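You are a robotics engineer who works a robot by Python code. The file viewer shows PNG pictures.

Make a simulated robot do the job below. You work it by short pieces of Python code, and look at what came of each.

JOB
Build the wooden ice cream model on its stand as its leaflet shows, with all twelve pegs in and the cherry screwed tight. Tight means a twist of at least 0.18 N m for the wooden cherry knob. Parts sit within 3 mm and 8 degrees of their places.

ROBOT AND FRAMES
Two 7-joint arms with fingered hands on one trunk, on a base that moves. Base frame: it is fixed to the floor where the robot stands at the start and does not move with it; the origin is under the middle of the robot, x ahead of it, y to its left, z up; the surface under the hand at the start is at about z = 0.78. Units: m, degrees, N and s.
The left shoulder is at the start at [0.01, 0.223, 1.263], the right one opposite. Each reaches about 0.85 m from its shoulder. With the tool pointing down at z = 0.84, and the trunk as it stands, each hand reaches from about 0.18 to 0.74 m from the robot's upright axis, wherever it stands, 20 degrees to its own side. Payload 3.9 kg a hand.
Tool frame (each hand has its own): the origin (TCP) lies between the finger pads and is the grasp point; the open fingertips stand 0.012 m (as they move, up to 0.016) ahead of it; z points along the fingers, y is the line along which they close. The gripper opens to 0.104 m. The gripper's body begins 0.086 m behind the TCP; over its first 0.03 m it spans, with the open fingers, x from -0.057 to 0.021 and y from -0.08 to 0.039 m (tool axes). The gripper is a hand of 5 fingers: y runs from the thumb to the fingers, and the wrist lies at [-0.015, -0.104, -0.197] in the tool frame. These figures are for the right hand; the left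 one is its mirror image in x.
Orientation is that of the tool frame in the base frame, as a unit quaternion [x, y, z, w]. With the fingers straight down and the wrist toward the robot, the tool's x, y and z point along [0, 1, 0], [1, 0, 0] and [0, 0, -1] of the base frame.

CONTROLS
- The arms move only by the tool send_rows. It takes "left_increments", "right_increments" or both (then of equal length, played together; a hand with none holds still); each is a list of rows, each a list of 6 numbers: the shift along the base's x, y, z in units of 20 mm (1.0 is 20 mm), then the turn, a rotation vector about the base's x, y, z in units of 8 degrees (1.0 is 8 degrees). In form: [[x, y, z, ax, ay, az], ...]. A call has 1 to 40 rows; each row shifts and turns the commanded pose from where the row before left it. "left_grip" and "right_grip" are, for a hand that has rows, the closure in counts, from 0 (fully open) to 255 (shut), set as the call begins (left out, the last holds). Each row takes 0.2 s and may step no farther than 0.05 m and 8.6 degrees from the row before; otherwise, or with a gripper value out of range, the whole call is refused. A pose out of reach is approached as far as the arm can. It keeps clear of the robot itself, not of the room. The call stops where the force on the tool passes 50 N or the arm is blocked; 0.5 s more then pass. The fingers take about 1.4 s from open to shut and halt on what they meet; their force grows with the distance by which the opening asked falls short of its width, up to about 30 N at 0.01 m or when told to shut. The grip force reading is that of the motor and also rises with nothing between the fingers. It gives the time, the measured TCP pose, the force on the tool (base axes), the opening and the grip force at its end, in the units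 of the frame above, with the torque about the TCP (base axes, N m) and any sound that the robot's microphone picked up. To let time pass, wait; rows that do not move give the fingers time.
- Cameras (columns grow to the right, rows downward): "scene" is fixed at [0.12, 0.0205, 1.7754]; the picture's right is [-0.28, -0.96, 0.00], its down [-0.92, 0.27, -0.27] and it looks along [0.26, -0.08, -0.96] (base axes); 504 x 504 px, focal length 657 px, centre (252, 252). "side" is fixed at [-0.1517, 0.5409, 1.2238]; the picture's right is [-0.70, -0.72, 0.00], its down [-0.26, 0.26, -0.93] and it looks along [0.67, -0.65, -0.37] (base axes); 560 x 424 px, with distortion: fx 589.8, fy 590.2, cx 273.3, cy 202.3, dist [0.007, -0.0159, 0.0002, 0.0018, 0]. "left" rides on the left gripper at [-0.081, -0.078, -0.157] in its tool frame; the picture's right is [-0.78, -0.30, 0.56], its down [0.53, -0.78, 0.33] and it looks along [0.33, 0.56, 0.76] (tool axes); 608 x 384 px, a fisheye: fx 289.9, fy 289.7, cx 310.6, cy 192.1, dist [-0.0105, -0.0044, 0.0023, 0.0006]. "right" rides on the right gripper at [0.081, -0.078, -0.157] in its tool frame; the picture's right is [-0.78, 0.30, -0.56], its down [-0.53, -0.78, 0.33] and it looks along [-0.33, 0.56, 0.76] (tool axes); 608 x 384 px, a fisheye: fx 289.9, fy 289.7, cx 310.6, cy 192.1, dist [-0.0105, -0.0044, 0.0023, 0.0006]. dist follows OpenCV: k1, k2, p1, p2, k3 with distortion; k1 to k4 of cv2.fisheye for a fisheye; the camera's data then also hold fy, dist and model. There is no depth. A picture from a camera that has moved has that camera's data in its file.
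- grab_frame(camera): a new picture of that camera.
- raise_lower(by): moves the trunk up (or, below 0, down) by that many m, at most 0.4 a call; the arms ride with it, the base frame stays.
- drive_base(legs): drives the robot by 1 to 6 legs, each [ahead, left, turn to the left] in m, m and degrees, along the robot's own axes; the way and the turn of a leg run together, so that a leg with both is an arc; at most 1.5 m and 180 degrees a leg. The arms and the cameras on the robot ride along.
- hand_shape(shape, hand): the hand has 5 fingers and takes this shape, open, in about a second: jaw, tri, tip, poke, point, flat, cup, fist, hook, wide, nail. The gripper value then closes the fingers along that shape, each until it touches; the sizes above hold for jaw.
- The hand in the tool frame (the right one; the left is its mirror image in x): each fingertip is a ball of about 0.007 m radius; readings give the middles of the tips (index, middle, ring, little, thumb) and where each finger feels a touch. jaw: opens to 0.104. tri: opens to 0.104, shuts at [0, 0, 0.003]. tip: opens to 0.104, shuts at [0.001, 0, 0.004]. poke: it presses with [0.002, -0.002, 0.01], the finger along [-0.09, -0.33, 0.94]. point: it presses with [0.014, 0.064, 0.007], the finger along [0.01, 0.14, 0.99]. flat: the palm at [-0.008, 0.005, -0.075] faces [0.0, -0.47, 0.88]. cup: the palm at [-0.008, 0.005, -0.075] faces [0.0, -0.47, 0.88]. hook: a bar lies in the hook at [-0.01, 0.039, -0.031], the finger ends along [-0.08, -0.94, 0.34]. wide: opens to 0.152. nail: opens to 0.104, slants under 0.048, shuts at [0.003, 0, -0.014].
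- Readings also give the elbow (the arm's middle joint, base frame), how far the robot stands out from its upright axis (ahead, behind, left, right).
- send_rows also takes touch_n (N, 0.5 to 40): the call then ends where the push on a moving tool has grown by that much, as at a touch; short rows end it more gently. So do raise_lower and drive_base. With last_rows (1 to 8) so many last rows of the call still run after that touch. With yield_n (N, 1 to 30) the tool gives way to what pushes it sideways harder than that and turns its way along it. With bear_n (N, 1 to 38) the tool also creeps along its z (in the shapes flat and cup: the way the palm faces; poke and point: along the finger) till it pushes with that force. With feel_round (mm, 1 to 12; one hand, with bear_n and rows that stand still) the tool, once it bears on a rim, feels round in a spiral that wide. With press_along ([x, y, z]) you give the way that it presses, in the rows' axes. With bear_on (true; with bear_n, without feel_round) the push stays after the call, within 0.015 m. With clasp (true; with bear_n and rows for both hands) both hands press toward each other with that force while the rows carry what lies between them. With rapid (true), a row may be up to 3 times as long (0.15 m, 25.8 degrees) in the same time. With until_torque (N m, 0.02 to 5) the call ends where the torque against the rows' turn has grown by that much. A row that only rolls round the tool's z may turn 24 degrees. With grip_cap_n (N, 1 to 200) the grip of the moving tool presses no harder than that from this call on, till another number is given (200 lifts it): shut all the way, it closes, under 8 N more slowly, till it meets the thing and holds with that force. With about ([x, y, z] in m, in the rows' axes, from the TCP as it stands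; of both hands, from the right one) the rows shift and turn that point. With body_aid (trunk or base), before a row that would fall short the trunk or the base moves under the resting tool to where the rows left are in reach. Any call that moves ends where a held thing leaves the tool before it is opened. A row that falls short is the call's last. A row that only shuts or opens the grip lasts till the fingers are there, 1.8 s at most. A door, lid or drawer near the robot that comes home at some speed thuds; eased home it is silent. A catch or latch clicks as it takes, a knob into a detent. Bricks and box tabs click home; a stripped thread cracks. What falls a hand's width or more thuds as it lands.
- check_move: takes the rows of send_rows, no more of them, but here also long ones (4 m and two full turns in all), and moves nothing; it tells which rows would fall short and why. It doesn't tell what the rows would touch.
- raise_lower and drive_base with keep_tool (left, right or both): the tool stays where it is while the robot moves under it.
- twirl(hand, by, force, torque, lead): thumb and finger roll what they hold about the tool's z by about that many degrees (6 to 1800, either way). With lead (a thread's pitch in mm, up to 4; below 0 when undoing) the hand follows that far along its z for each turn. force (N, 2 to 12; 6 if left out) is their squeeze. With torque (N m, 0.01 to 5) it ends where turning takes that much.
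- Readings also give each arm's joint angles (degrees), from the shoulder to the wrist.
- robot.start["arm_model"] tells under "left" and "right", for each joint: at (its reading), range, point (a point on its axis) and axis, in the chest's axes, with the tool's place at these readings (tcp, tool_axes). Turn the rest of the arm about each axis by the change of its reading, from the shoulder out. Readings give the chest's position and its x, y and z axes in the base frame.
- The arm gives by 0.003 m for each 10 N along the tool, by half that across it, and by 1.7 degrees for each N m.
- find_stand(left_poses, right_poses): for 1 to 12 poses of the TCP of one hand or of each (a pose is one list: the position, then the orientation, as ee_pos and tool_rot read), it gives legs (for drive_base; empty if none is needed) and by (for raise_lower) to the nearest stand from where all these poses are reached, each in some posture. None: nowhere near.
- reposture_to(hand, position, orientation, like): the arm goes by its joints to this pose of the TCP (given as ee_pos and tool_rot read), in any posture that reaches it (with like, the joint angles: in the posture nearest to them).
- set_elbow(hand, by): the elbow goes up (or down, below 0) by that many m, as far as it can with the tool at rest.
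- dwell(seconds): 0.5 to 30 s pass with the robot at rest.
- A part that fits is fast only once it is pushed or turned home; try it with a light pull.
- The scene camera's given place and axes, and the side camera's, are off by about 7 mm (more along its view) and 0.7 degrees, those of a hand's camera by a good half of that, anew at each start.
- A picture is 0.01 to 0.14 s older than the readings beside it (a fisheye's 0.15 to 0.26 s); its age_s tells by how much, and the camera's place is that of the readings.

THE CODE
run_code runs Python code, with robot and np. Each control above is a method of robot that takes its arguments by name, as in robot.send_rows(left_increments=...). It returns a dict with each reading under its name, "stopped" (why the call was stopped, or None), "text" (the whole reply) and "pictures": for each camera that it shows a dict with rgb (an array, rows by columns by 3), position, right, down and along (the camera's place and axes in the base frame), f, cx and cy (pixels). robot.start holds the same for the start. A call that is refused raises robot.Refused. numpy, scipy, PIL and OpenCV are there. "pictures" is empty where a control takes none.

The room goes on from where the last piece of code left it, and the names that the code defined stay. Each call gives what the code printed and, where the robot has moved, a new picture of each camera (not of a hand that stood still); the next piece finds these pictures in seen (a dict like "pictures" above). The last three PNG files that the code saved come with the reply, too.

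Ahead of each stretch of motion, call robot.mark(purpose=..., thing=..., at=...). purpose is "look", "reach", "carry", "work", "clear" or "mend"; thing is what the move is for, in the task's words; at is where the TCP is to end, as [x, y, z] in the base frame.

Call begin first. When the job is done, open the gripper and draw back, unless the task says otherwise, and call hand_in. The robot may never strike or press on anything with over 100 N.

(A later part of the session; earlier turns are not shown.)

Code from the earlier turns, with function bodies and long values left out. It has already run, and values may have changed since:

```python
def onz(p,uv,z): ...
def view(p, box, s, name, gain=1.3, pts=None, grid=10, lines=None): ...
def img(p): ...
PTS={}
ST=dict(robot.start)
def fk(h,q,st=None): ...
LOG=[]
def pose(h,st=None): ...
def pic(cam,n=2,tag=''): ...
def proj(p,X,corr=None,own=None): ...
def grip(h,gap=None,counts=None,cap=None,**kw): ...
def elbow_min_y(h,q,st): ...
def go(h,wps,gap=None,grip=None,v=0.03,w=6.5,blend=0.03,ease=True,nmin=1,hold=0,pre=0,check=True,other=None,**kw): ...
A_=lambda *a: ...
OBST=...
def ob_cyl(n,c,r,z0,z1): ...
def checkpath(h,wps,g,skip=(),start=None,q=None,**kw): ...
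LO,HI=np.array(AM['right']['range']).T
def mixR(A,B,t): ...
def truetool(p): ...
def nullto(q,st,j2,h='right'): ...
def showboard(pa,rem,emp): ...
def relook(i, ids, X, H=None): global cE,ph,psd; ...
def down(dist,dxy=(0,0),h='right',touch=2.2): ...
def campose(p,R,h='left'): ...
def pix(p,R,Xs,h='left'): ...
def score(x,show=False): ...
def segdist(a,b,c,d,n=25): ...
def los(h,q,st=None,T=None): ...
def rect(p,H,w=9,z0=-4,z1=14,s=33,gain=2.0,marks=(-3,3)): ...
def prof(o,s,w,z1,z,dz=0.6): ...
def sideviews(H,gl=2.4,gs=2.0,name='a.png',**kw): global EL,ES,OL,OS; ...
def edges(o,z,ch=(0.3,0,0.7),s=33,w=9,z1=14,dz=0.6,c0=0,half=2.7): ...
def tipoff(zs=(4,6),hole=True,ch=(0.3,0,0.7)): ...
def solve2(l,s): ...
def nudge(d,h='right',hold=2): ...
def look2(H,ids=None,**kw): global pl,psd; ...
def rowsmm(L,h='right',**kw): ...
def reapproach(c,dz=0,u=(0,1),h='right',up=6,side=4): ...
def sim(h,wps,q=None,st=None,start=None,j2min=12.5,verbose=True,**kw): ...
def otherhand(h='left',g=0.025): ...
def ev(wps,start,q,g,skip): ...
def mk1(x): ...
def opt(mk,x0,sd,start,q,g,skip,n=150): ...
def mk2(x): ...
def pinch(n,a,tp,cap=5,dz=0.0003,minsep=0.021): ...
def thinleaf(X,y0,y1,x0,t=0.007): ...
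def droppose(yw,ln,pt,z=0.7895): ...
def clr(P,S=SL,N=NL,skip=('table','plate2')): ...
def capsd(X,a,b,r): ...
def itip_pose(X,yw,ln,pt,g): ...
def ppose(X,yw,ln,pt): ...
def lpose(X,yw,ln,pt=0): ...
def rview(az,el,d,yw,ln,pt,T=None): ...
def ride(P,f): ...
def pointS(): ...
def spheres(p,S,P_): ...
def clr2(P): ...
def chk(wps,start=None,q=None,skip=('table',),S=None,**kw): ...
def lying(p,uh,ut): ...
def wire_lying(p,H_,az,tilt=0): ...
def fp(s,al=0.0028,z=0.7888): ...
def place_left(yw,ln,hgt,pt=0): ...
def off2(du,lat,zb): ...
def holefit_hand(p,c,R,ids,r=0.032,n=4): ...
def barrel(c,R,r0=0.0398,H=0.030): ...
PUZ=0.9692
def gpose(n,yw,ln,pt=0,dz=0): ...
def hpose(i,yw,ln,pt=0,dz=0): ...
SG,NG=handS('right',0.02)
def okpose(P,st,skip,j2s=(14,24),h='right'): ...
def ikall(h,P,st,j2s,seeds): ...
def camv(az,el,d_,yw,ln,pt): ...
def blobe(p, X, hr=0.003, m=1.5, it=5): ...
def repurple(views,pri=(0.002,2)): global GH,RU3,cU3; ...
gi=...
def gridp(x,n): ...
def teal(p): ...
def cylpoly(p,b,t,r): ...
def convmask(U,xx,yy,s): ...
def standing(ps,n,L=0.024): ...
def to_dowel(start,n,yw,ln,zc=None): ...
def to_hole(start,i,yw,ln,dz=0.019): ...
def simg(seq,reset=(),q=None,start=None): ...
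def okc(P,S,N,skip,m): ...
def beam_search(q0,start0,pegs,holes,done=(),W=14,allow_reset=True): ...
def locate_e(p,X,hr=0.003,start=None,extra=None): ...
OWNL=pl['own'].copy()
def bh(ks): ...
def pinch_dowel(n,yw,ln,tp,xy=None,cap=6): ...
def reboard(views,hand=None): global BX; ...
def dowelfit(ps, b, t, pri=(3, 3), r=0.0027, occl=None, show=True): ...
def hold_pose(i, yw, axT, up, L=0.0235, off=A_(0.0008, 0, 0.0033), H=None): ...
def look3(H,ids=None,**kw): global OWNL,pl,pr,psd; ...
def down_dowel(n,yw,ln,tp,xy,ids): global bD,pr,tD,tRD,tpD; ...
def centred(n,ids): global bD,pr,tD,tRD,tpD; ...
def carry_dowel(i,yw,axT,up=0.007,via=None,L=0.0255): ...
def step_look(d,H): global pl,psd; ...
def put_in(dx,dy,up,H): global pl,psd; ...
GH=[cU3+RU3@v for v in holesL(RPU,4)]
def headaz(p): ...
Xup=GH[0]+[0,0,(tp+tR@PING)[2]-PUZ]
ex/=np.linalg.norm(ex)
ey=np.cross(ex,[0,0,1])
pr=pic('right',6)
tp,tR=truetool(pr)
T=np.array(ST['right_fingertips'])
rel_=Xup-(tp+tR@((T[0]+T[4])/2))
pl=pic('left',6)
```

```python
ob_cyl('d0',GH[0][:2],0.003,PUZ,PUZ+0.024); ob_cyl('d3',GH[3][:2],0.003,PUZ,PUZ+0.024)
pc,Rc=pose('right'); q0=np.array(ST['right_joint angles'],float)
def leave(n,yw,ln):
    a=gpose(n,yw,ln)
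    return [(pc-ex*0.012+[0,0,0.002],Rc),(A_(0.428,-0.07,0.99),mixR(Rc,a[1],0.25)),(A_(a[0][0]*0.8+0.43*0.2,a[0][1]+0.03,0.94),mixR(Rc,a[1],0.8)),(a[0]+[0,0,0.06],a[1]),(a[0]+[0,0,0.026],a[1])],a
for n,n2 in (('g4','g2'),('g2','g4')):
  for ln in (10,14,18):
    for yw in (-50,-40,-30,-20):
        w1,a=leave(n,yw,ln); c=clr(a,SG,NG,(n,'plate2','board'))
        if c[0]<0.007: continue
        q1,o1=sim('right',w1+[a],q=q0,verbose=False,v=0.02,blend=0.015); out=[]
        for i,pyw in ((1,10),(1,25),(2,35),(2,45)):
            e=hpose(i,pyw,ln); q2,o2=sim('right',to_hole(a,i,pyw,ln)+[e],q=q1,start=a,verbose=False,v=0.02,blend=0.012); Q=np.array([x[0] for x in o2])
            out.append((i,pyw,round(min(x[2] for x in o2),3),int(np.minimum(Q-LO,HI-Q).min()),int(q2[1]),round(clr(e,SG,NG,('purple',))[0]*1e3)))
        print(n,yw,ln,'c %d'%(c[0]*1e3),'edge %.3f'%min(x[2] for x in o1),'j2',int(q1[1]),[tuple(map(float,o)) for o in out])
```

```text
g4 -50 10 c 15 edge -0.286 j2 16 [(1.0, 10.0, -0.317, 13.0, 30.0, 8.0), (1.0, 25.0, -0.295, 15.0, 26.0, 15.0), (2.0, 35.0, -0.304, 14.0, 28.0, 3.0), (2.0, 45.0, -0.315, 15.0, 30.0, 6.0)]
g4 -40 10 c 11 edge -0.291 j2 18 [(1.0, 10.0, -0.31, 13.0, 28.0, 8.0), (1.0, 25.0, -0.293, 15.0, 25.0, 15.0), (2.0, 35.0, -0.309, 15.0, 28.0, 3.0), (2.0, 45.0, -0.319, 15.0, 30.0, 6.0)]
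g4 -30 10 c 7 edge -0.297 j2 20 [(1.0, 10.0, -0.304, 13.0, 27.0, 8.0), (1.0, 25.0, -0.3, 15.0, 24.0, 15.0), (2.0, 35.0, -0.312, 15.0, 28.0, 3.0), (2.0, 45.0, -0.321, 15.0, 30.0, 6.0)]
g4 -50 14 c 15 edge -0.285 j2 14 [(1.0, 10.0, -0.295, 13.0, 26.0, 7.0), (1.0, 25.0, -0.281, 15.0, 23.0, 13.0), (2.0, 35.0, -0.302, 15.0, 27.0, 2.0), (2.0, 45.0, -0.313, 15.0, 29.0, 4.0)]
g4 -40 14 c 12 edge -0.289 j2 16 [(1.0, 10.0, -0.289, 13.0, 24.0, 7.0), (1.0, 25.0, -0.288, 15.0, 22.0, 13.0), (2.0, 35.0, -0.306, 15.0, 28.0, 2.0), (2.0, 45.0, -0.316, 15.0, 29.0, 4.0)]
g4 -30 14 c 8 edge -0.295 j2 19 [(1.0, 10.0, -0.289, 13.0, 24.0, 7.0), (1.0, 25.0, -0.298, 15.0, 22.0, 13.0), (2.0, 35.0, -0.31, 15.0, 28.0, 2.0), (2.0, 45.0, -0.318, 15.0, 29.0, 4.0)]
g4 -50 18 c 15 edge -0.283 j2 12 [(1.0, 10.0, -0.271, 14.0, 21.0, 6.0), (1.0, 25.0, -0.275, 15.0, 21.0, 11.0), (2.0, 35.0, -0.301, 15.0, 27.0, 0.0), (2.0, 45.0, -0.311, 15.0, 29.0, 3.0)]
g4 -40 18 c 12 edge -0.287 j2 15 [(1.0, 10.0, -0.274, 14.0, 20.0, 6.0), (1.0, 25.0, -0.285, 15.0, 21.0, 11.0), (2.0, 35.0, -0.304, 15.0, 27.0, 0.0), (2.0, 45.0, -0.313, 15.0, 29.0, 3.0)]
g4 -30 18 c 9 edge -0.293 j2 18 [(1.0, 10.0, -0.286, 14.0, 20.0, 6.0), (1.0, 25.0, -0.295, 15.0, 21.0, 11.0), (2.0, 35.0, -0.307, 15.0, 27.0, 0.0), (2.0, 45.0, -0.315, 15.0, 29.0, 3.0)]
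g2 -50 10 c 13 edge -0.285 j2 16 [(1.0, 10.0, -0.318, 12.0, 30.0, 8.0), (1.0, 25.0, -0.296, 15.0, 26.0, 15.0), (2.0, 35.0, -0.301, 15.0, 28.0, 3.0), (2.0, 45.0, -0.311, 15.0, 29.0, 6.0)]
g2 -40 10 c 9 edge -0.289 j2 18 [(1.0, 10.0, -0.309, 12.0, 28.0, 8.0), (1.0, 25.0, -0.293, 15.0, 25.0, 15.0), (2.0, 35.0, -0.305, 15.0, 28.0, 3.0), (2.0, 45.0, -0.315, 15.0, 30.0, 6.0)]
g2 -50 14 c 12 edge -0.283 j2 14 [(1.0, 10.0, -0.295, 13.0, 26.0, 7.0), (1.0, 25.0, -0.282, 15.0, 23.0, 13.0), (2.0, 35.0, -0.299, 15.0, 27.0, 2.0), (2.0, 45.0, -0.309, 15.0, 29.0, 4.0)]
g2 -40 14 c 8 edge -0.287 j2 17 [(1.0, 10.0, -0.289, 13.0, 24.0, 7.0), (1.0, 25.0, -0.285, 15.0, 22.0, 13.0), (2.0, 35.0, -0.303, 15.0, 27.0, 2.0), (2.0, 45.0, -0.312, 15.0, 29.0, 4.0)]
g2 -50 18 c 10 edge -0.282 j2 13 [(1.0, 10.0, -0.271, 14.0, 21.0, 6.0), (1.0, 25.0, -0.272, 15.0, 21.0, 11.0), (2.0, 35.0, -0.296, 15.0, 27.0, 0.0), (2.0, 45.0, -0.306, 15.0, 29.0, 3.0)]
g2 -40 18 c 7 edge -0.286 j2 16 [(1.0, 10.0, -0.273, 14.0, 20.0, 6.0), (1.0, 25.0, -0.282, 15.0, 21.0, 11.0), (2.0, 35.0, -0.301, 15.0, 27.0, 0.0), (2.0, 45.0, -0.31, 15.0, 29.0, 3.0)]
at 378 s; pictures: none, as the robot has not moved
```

```python
print(sorted([(round(elbow_min_y('right',np.array(l['right_joint angles'],float),l),3),l['t']) for l in LOG if 'right_joint angles' in l and 'chest axes' in l and l['t']>40])[:6])
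n,yw,ln='g4',-40,14
w1,a=leave(n,yw,ln)
q,o=checkpath('right',w1+[a],0.02,skip=(n,'board','plate2'),v=0.006,blend=0.008)
robot.mark(purpose='reach',thing='green peg',at=a[0].tolist())
go('right',w1,gap=0.02,v=0.024,blend=0.008,hold=2)
pr=pic('right',8); pl=pic('left',8); pl['own']=OWNL; psd=pic('side',8); psc=pic('scene',8)
view(pr,(0,0,608,384),1.6,'a.png',1.3,grid=0,pts=proj(pr,np.array([[*PTS[k][:2],0.7915] for k in gi])))
view(pl,(400,40,608,260),4,'b.png',1.6,grid=20,pts=proj(pl,np.array(GH)))
```

```text
[(np.float64(-0.326), 189.3), (np.float64(-0.322), 220.8), (np.float64(-0.32), 213.6), (np.float64(-0.319), 218.1), (np.float64(-0.318), 209.4), (np.float64(-0.318), 210.0)]
sim end q [  4.  16.  12.  95.   7. -64.  36.] elbow [ 0.02  -0.16   0.953] | min elbow edge y -0.288 at x 0.08 min wrist y -0.225 limit margin [ 70  39 134  33 103  19 136]
   clear: [('d0', 6.2, 'ttip', 0), ('purple', 7.7, 'ttip', 0)]
t 381.6 right [ 0.4354 -0.2388  0.8352] yaw/lean/pitch [-39.71  13.82  -0.02] F [0.2, 0.6, -0.1] T [-0.01, 0.01, -0.06] gap 0.0198 gf 0.1 
   q [5.1, 17.6, 12.0, 98.9, 8.0, -68.8, 35.6] elbow [0.0239, -0.168, 0.9546] stopped None
   > left_mean force: [-0.21, 0.24, 0.18]
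   > right_mean force: [-0.25, 0.13, 0.28]
   > right joints allow a turn about the tool's z of: [170.0, -190.0]
   > stops so far: 1
at 382 s; pictures: scene, right, side, a.png, b.png
```

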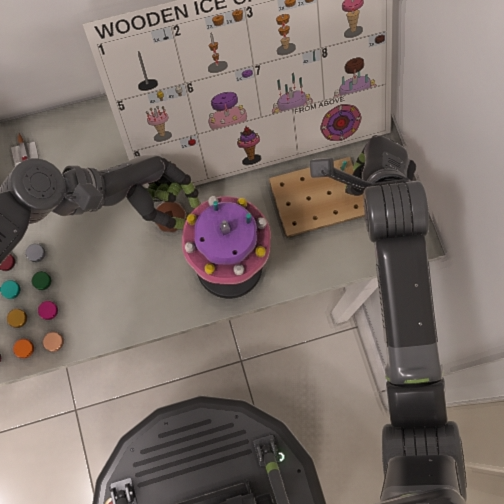

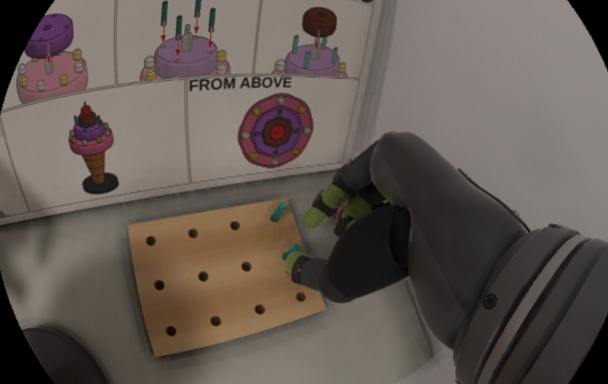

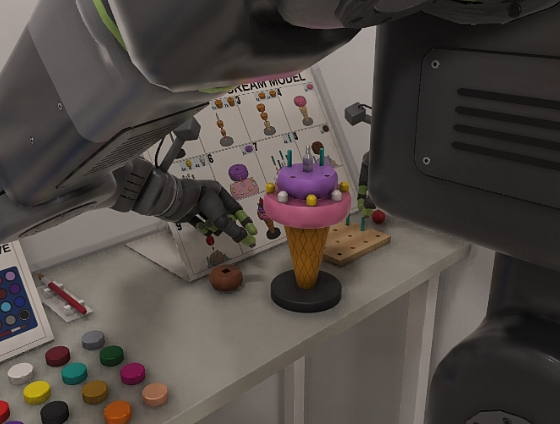

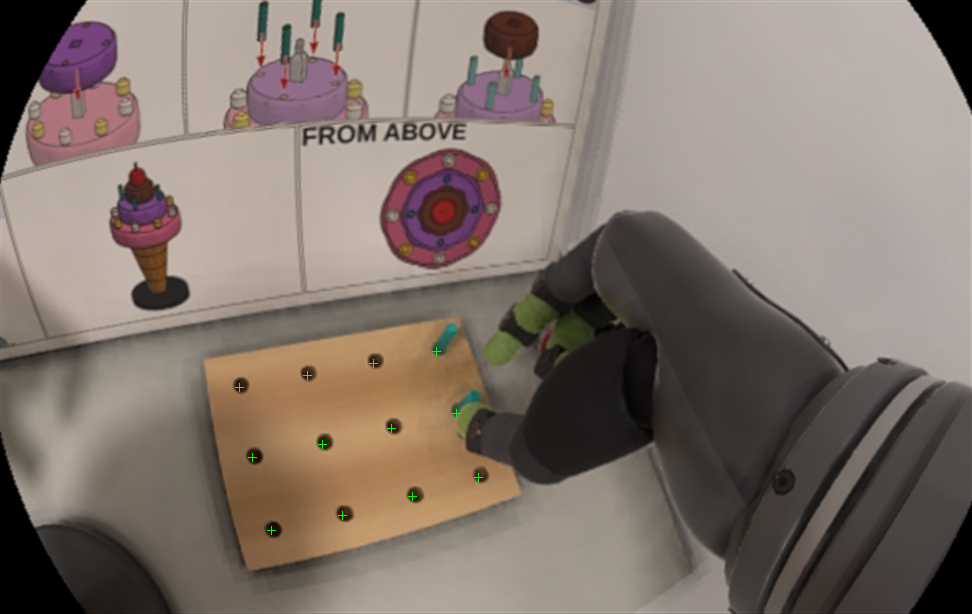

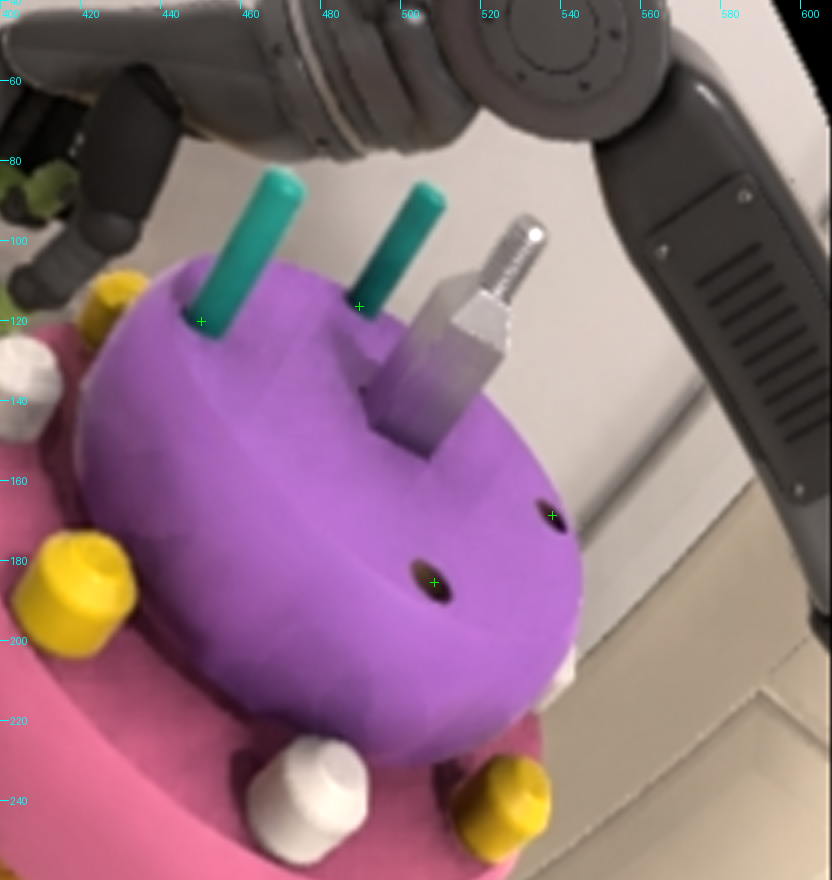

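```python
PING=A_(0.0004,0,0.0036)
def topfix(p,n):
    # where the dowel's bright top face is, on its height
    X=A_(*PTS[n][:2],0.8152); u=proj(p,X)[0]; a=img(p)
    for it in range(6):
        yy,xx=np.mgrid[int(u[1]-8):int(u[1]+9),int(u[0]-8):int(u[0]+9)]; s=a[yy,xx]; g=(s[...,1]+s[...,2])/2-s[...,0]; d=np.hypot(xx-u[0],yy-u[1]); pk=np.percentile(g[d<3],80)
        w_=np.clip((g/pk-0.55)/0.25,0,1)*(d<4.6); u=np.array([(w_*xx).sum(),(w_*yy).sum()])/w_.sum()
    Y=np.ravel(onz(p,u,0.8152)); print(n,'top px',np.round(u,1),'off',np.round((Y-X)[:2]*1e3,1)); return Y
def centred(n,ids):
    global pr,tpD,tRD
    pr=pic('right',6); pr['own']=np.zeros(6); locate_e(pr,bh(ids)); tpD,tRD=truetool(pr)
    b=A_(*PTS[n][:2],0.7919); t=topfix(pr,n)
    out=[]
    for tt in (b+[0,0,0.0233],t):
        a_,b_=tRD.T@(b-tpD),tRD.T@(tt-tpD); f=(0.0036-a_[2])/(b_[2]-a_[2]); out.append(a_+f*(b_-a_))
    T=np.array(ST['right_fingertips']); print('axis at pinch level (upright / seen)',np.round(np.array(out)*1e3,1).tolist(),'top',np.round(b_*1e3,1),'tips',T[0],T[4])
    view(pr,(260,195,350,275),8,'b.png',1.6,grid=10,pts=proj(pr,np.array([tpD+tRD@PING,t])),lines=[np.vstack([U:=cylpoly(pr,b,b+[0,0,0.0233],0.0027),U[:1]])])
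    return np.mean(out,0)
pr['own']=np.zeros(6); ids=('g1','w1','w2','w3','y1','g3','y2','y3','w4','y4')
locate_e(pr,bh(ids)); tp,tR=truetool(pr); print('true-read',(tp-pose('right')[0])*1e3); topfix(pr,'g2'); topfix(pr,'g4'); standing([psd],'g4')
o=down_dowel('g4',-40,14,tp,PTS['g4'][:2],('g1','w1','w2','w3','y1','g3','y2','y3','w4'))
```

```text
right own [-0.9  0.8  1. ] [-0.26 -0.03  0.1 ] [0.1 0.2 0.1 0.1 0.1 0.1 0.3 0.2 0.1 0.1]
true-read [ 0.1709  0.2309 -0.7033]
g2 top px [281.5 206.3] off [-0.2  0.1]
g4 top px [295.3 247.9] off [0.2 0.2]
g4 foot [ 0.1 -0.6] top [0.3 0.1] r 2.67
move [ -1.396    0.0524 -24.1004]
t 383.1 right [ 0.4336 -0.2392  0.8123] yaw/lean/pitch [-40.07  13.82   0.03] F [-0.3, 0.1, -0.2] T [-0.03, -0.05, -0.02] gap 0.0198 gf 0.1 
   q [4.2, 16.6, 11.8, 95.8, 6.9, -64.8, 35.8] elbow [0.0217, -0.1625, 0.9542] stopped None
   > left_mean force: [0.22, -0.21, 0.28]
   > right_mean force: [0.09, 0.07, -0.16]
   > right joints allow a turn about the tool's z of: [170.0, -190.0]
   > stops so far: 1
right own [-0.8 -1.3  1.5] [-0.12 -0.01 -0.03] [0.1 0.2 0.1 0.2 0.1 0.1 0.3 0.3 0. ]
g4 top px [306.2 236.9] off [0.2 0.1]
axis at pinch level (upright / seen) [[0.1, -0.6, 3.6], [0.2, -0.5, 3.6]] top [ 2.  -0.5 -3.9] tips [0.0004 0.0168 0.0038] [-0.0004 -0.0178  0.0026]
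at 383 s; pictures: scene, right, side, b.png
```

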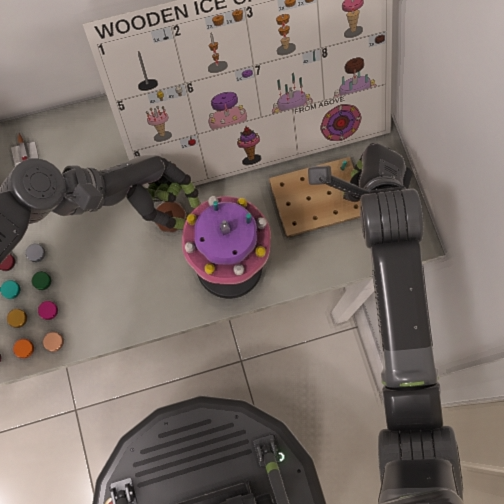

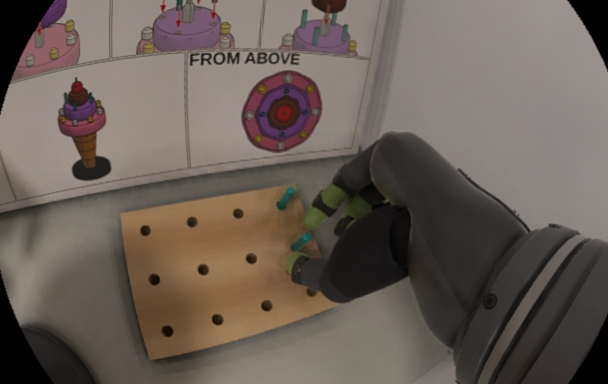

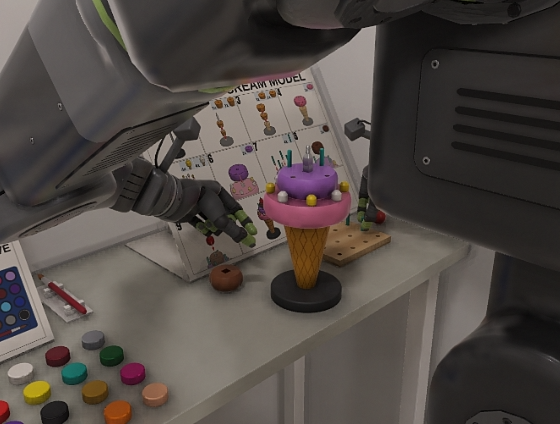

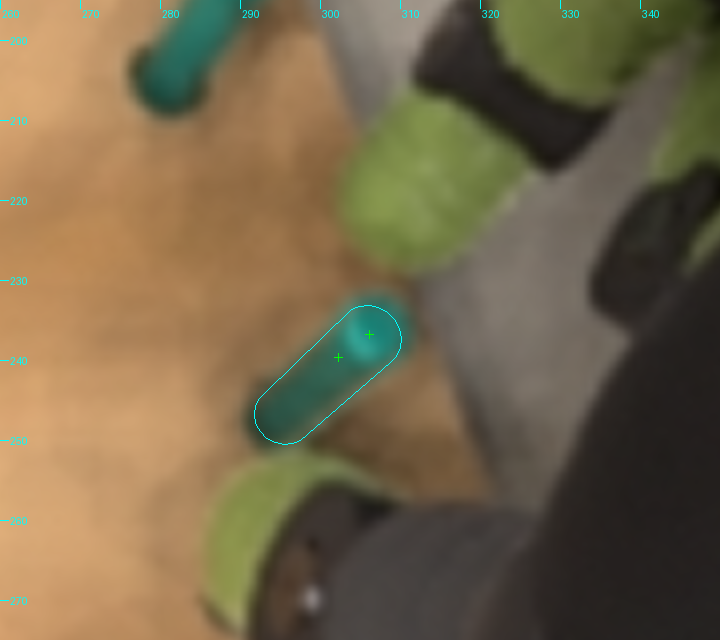

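```python
r=grip('right',gap=0.003,cap=3.5); OBST.pop('g4',None)
pr=pic('right',2); view(pr,(260,195,350,275),8,'a.png',1.6,grid=10)
Rc=pose('right')[1]; axT=Rc.T@A_(0,0,1)+A_(0,0.03,0); axT/=np.linalg.norm(axT)
hv,w2=carry_dowel(1,22,axT,via=[(A_(0.425,-0.18,0.95),0.35),(A_(0.408,-0.08,1.032),0.8),(A_(0.394,0.006,1.03),1.0)])
```

```text
t 384.4 right [ 0.4336 -0.2392  0.8124] yaw/lean/pitch [-40.07  13.82   0.03] F [0.4, 0.7, 0.3] T [0.02, -0.03, 0.01] gap 0.0053 gf 3.3 
   q [4.2, 16.6, 11.8, 95.9, 6.9, -64.9, 35.8] elbow [0.0217, -0.1625, 0.9542] stopped None
   > left_mean force: [-0.07, 0.01, 0.24]
   > right_mean force: [-0.05, -0.09, 0.02]
   > right_touch: [[0.0007, 0.0011, 0.004], -, -, -, [0.001, -0.004, 0.0032]]
   > right joints allow a turn about the tool's z of: [170.0, -190.0]
   > stops so far: 1
   tips [[0.0015, 0.0063, 0.0043], [-0.0086, -0.0035, -0.0505], [-0.0244, -0.0071, -0.0591], [-0.0364, -0.008, -0.0646], [-0.0005, -0.0112, 0.0037]]
[0.365  0.0102 1.0058] [22.     13.8233 -1.6921]
sim end q [ 18.  21.  -8. 127.  42. -98.  15.] elbow [ 0.093 -0.182  0.977] | min elbow edge y -0.285 at x 0.08 min wrist y -0.219 limit margin [ 70  40 135  17 120  15 136]
   clear: ('post', 17)
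dowel {'d0': 6.1}
at 384 s; pictures: scene, right, side, a.png
```

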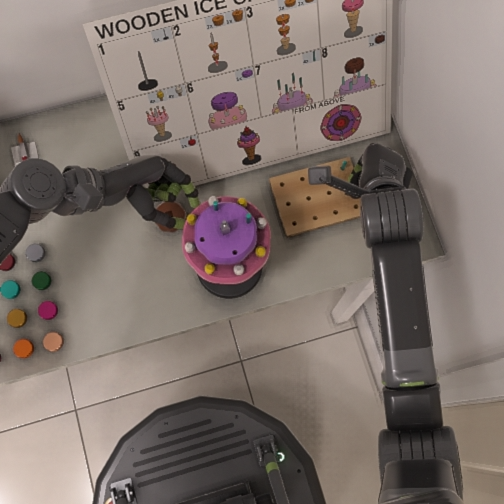

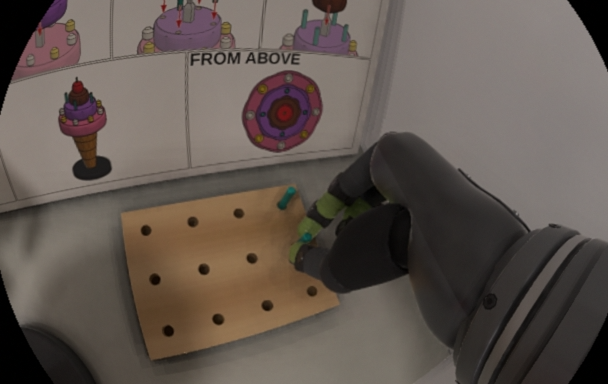

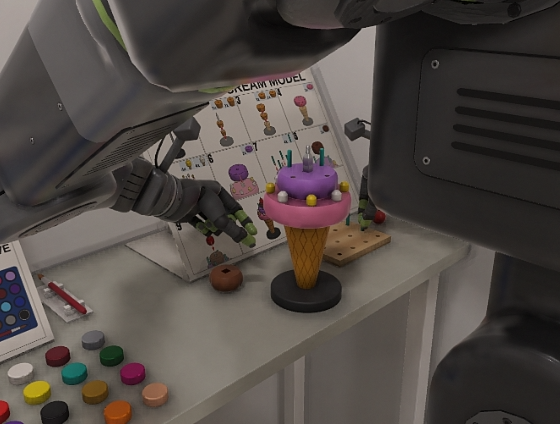

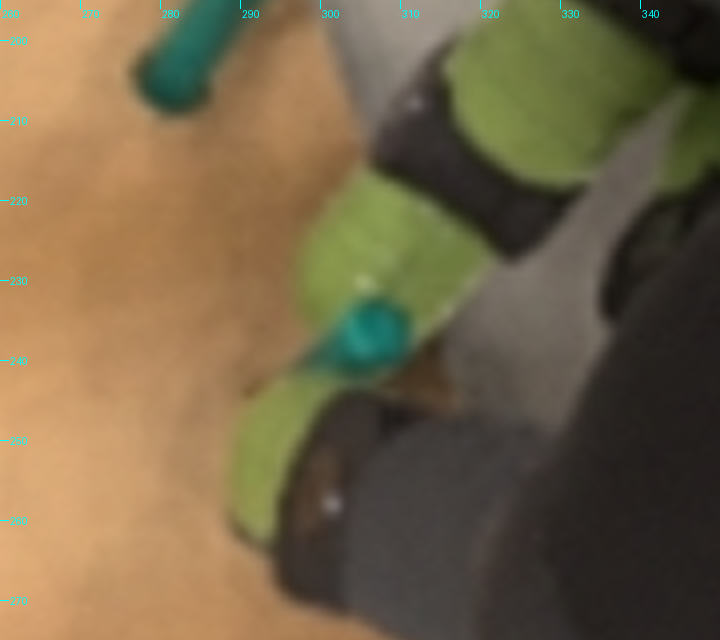

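```python
axT=Rc.T@A_(0,0,1)+A_(0,0.015,0); axT/=np.linalg.norm(axT)
hv,w2=carry_dowel(1,22,axT,via=[(A_(0.425,-0.18,0.95),0.35),(A_(0.408,-0.08,1.036),0.8),(A_(0.392,0.008,1.035),1.0)])
robot.mark(purpose='carry',thing='green peg',at=(hv[0]-[0,0,0.018]).tolist())
go('right',w2,v=0.026,blend=0.012,hold=3)
psd=pic('side',8); pl=pic('left',8); pl['own']=OWNL; psc=pic('scene',3); pr=pic('right',3)
locate_e(pl,[GH[1],GH[2]],start=OWNL); OWNL=pl['own'].copy()
sideviews(GH[1],gl=1.9,gs=1.8,w=10,z0=-4,z1=36,s=22)
view(pr,(260,195,350,275),6,'b.png',1.6,grid=10)
```

```text
[0.365  0.0102 1.0058] [22.     13.8233 -0.8331]
sim end q [ 19.  23. -10. 127.  43. -97.  17.] elbow [ 0.096 -0.192  0.983] | min elbow edge y -0.285 at x 0.09 min wrist y -0.219 limit margin [ 70  40 135  17 119  15 136]
   clear: ('g2', 17)
dowel {'d0': 10.9}
t 389.0 right [0.3667 0.0095 1.006 ] yaw/lean/pitch [21.87 13.93 -1.13] F [1.5, 0.3, 0.4] T [0.04, -0.03, -0.01] gap 0.0066 gf 3.0 
   q [18.8, 21.4, -8.3, 127.1, 42.0, -98.3, 15.1] elbow [0.097, -0.1805, 0.9786] stopped None
   > left_mean force: [0.21, -0.15, -0.18]
   > right_mean force: [-0.05, 0.05, -0.26]
   > right_touch: [[0.0011, 0.0017, 0.003], -, -, -, [0.001, -0.0044, 0.0036]]
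   > right joints allow a turn about the tool's z of: [40.0, -210.0]
   > stops so far: 1
left own [-0.5  0.8  0.7] [ 0.06 -0.21 -0.27] [0.1 0.1]
left e [-0.88  0.48  0.  ] side e [-0.72 -0.7   0.  ]
at 389 s; pictures: scene, right, side, a.png, b.png
```

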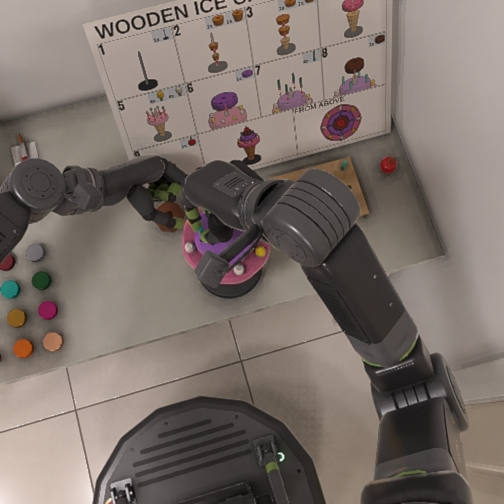

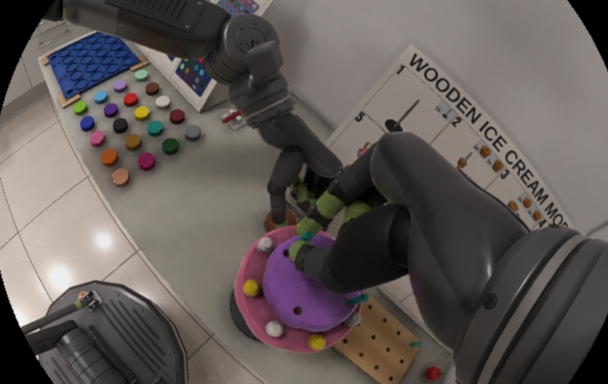

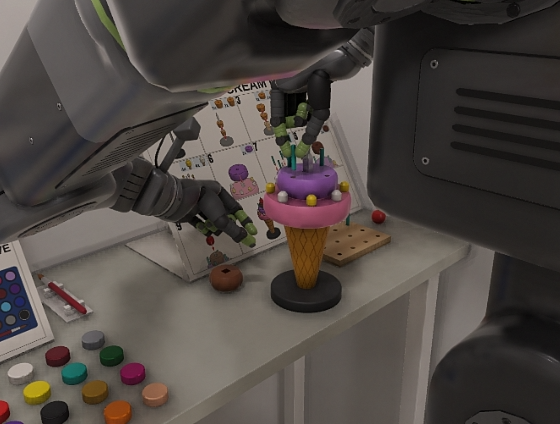

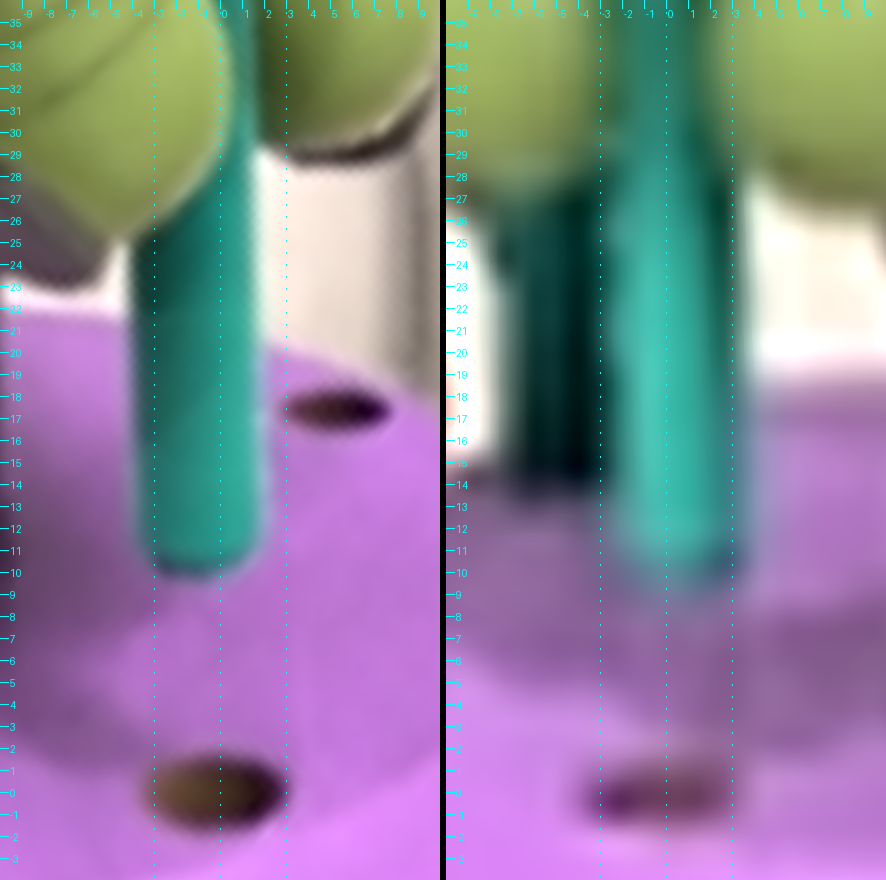

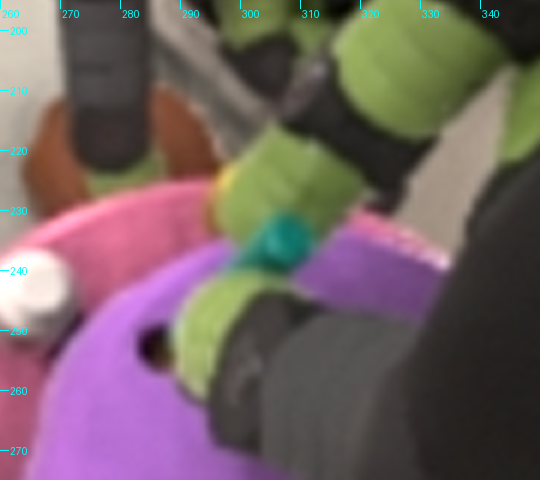

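```python
step_look((0.0,1.45,-7.5),GH[1])
```

```text
t 389.9 [0.3661, 0.0105, 0.9979] [17.7, 21.4, -8.5, 126.7, 41.4, -97.0, 14.5] F [-1.0, 0.2, 0.1] [-0.25, 0.18, -0.08] gf 3.8 None
[[0.0001, 0.0026, 0.0031], None, None, None, [0.0012, -0.0043, 0.0032]]
left e [-0.88  0.48  0.  ] side e [-0.72 -0.7   0.  ]
at 390 s; pictures: scene, right, side, a.png
```

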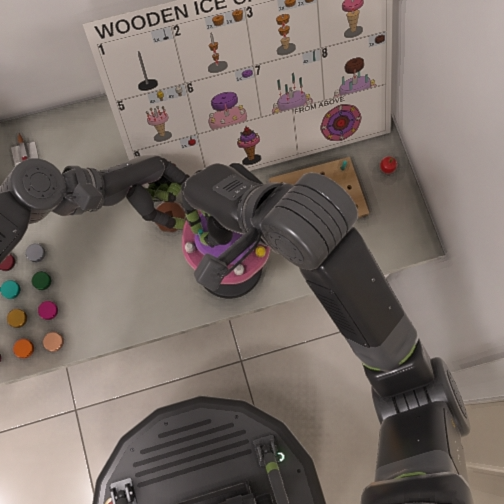

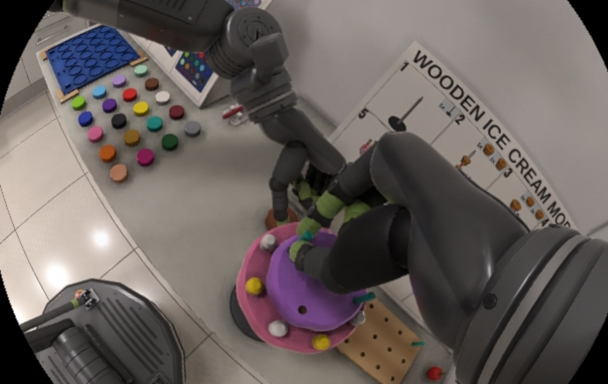

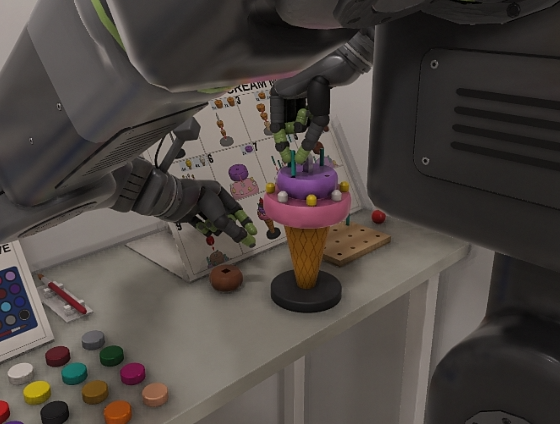

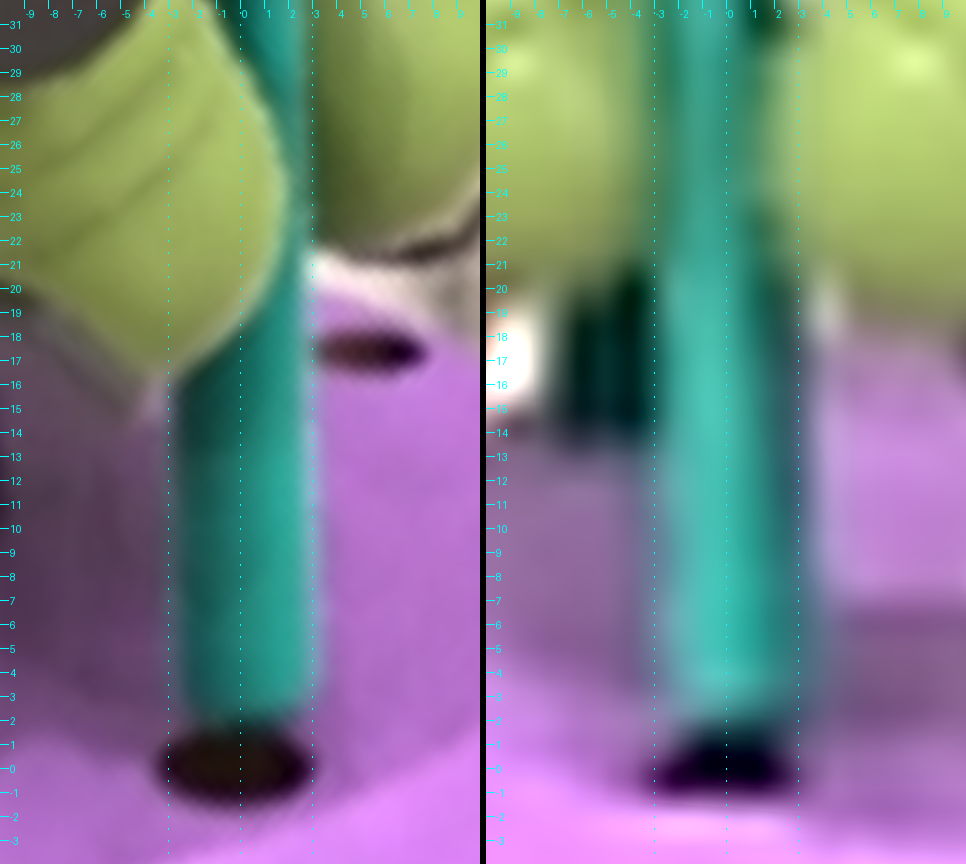

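```python
def put_in(dx,dy,up,H,depth=9.6):
    global psd,pl
    rowsmm([[dx,dy,-(up-1.6)]]+[[0,0,-0.8]]*4+[[0,0,-(depth-1.6)/5]]*5,'right',touch_n=1.5); print(ST.get('right_touch'))
    psd=pic('side',4); pl=pic('left',4); pl['own']=OWNL
    sideviews(H,gl=1.9,gs=1.8,w=10,z0=-4,z1=32,s=24)
put_in(0.7,0.2,2.5,GH[1])
```

```text
t 392.3 [0.3649, 0.0117, 0.9865] [16.0, 21.4, -9.0, 125.8, 40.5, -94.7, 13.5] F [-0.5, 0.5, 0.8] None gf 3.2 None
[[0.0008, 0.0013, 0.0029], None, None, None, [0.0006, -0.0038, 0.0025]]
left e [-0.88  0.48  0.  ] side e [-0.72 -0.7   0.  ]
at 392 s; pictures: scene, right, side, a.png
```

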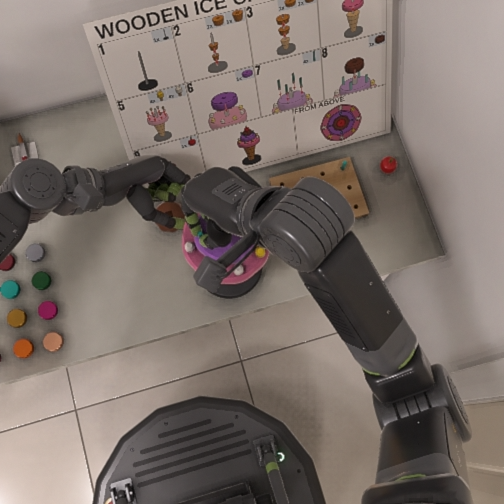

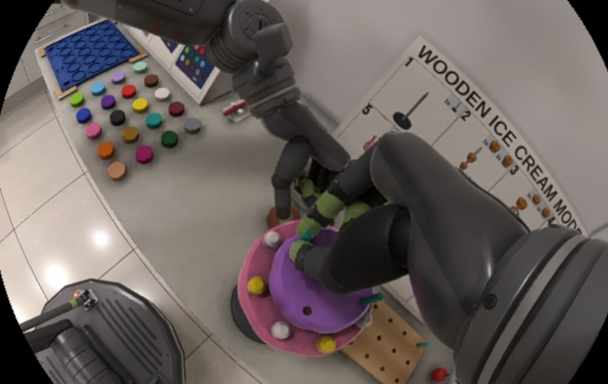

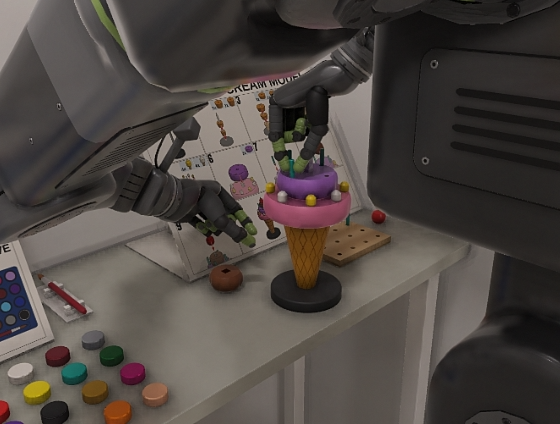

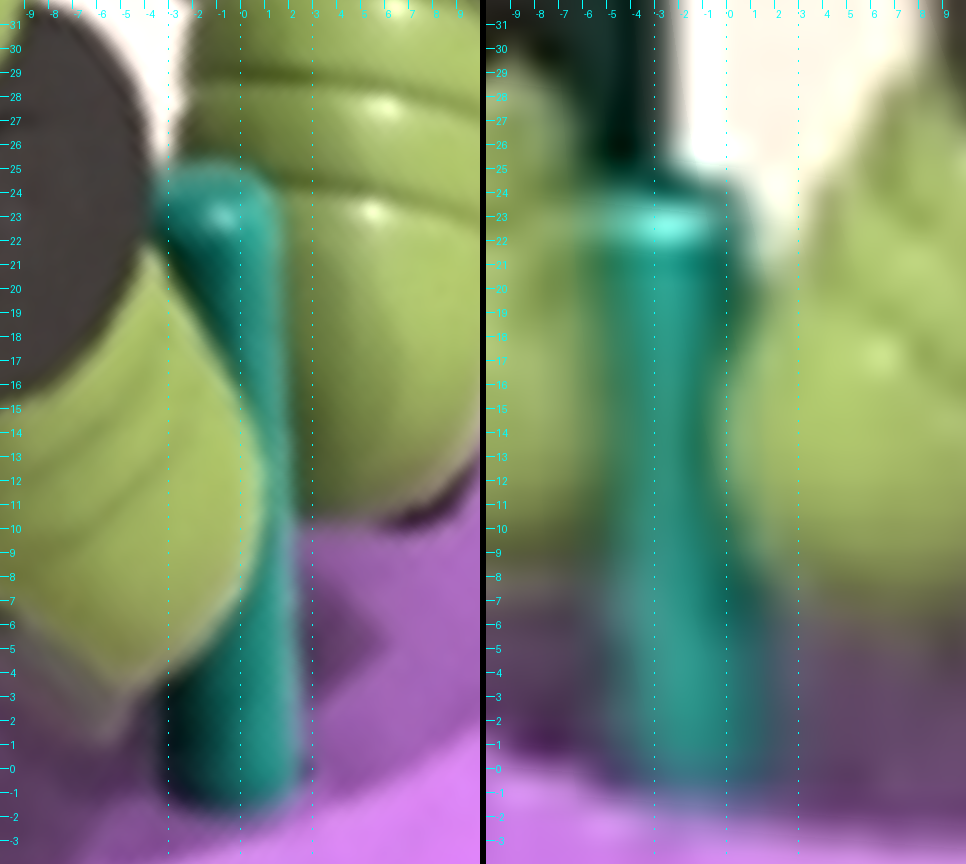

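```python
ob_cyl('d1',GH[1][:2],0.003,PUZ,PUZ+0.024)
pc,Rc=pose('right'); q0=np.array(ST['right_joint angles'],float)
for yw,ln in ((-45,6),(-50,6),(-45,3),(-40,6)):
    a=gpose('g2',yw,ln); w1=[(A_(pc[0],pc[1],1.024),Rc),(A_(0.392,0.0,1.03),Rc),(A_(0.415,-0.08,1.022),mixR(Rc,a[1],0.3)),(A_(0.455,-0.2,0.95),mixR(Rc,a[1],0.85)),(a[0]+[0,0,0.06],a[1]),(a[0]+[0,0,0.026],a[1])]
    q1,o1=checkpath('right',w1+[a],0.02,skip=('g2','board','plate2','purple'),v=0.006,blend=0.01)
    for pyw in (40,48,55):
        e=hpose(2,pyw,ln); q2,o2=sim('right',to_hole(a,2,pyw,ln)+[e],q=q1,start=a,verbose=False,v=0.02,blend=0.012); Q=np.array([x[0] for x in o2])
        print('   ',yw,ln,pyw,round(min(x[2] for x in o2),3),int(np.minimum(Q-LO,HI-Q).min()),int(q2[1]),clr(e,SG,NG,('purple',)))
```

```text
sim end q [ 14.  21.  -2.  87.  -2. -70.  49.] elbow [ 0.069 -0.184  0.971] | min elbow edge y -0.284 at x 0.09 min wrist y -0.189 limit margin [ 80  44 138  17 119  15 123]
   clear: [('d1', 5.8, 'ttip', 0)]
    -45 6 40 -0.329 15 33 (np.float64(0.005582305503294574), 'post', 'itip')
    -45 6 48 -0.337 18 34 (np.float64(0.0072203399414199395), 'post', 'curled')
    -45 6 55 -0.342 19 35 (np.float64(0.007154085271195472), 'post', 'curled')
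sim end q [ 14.  21.  -3.  86.  -5. -73.  55.] elbow [ 0.073 -0.18   0.971] | min elbow edge y -0.282 at x 0.10 min wrist y -0.181 limit margin [ 80  44 138  17 119  15 117]
   clear: [('d1', 5.8, 'ttip', 0)]
    -50 6 40 -0.329 15 33 (np.float64(0.005582305503294574), 'post', 'itip')
    -50 6 48 -0.336 17 34 (np.float64(0.0072203399414199395), 'post', 'curled')
    -50 6 55 -0.342 19 35 (np.float64(0.007154085271195472), 'post', 'curled')
sim end q [ 15.  22.  -4.  86.  -3. -73.  50.] elbow [ 0.076 -0.187  0.975] | min elbow edge y -0.286 at x 0.10 min wrist y -0.182 limit margin [ 81  44 138  17 119  15 122]
   clear: [('d1', 5.8, 'ttip', 0)]
    -45 3 40 -0.331 13 34 (np.float64(0.005591376639324434), 'post', 'itip')
    -45 3 48 -0.339 16 35 (np.float64(0.007791497903618166), 'post', 'itip')
    -45 3 55 -0.345 18 36 (np.float64(0.008115434067637125), 'post', 'curled')
sim end q [ 13.  22.  -1.  87.   2. -68.  44.] elbow [ 0.065 -0.188  0.972] | min elbow edge y -0.287 at x 0.09 min wrist y -0.198 limit margin [ 79  44 138  17 119  15 128]
   clear: [('d1', 5.8, 'ttip', 0)]
    -40 6 40 -0.33 15 33 (np.float64(0.005582305503294574), 'post', 'itip')
    -40 6 48 -0.337 18 34 (np.float64(0.0072203399414199395), 'post', 'curled')
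    -40 6 55 -0.342 19 35 (np.float64(0.007154085271195472), 'post', 'curled')
at 392 s; pictures: none, as the robot has not moved
```

```python
yw,ln=-42,6
a=gpose('g2',yw,ln); w1=[(A_(pc[0],pc[1],1.024),Rc),(A_(0.392,0.0,1.03),Rc),(A_(0.415,-0.08,1.022),mixR(Rc,a[1],0.3)),(A_(0.455,-0.2,0.95),mixR(Rc,a[1],0.85)),(a[0]+[0,0,0.06],a[1]),(a[0]+[0,0,0.026],a[1])]
q1,o1=checkpath('right',w1,0.02,skip=('g2','board','plate2','purple'),v=0.006,blend=0.008)
qq=nullto(q1,ST,13); print(qq,fk('right',qq,ST)[2][3]-fk('right',q1,ST)[2][3])
for pyw in (40,45,50):
    e=hpose(2,pyw,ln); q2,o2=sim('right',[a]+to_hole(a,2,pyw,ln)+[e],q=qq,start=w1[-1],verbose=False,v=0.02,blend=0.012); print(pyw,round(min(x[2] for x in o2),3),q2)
robot.mark(purpose='clear',thing='green peg',at=w1[0][0].tolist())
grip('right',gap=0.02)
psd=pic('side',3); pl=pic('left',3); pl['own']=OWNL
sideviews(GH[1],gl=1.9,gs=1.8,w=10,z0=-4,z1=32,s=24)
```

```text
sim end q [ 14.  23.  -1.  91.   2. -73.  45.] elbow [ 0.07  -0.191  0.974] | min elbow edge y -0.286 at x 0.09 min wrist y -0.195 limit margin [ 80  44 138  17 119  15 127]
   clear: [('d1', 5.8, 'ttip', 0)]
[ 14.7073  13.       9.6422  90.6794  -4.859  -72.9588  34.271 ] [ 0.008   0.0498 -0.0145]
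40 -0.305 [ 14.7071  29.7617  -6.4042 127.2473  53.1976 -95.5363  -3.1705]
45 -0.306 [ 15.7517  30.1001  -6.4018 125.3739  56.7108 -95.8948  -7.7763]
50 -0.308 [ 16.9639  30.6517  -6.81   123.4279  60.1738 -96.242  -12.1673]
t 393.8 right [0.3653 0.0119 0.9865] yaw/lean/pitch [21.89 13.87 -1.03] F [-0.8, 0.0, -1.5] T [0.03, 0.0, 0.02] gap 0.0179 gf 0.0 
   q [16.1, 21.4, -9.0, 125.8, 40.4, -94.8, 13.5] elbow [0.0831, -0.1806, 0.9762] stopped None
   > left_mean force: [-0.15, -0.14, 0.07]
   > right_mean force: [0.04, 0.12, 0.65]
   > right joints allow a turn about the tool's z of: [40.0, -210.0]
   > stops so far: 1
   tips [[0.0007, 0.0162, 0.0035], [-0.0086, -0.0041, -0.0468], [-0.025, -0.0081, -0.0559], [-0.0372, -0.0063, -0.0628], [-0.0003, -0.0177, 0.0023]]
left e [-0.88  0.48  0.  ] side e [-0.72 -0.7   0.  ]
at 394 s; pictures: scene, right, side, a.png
```

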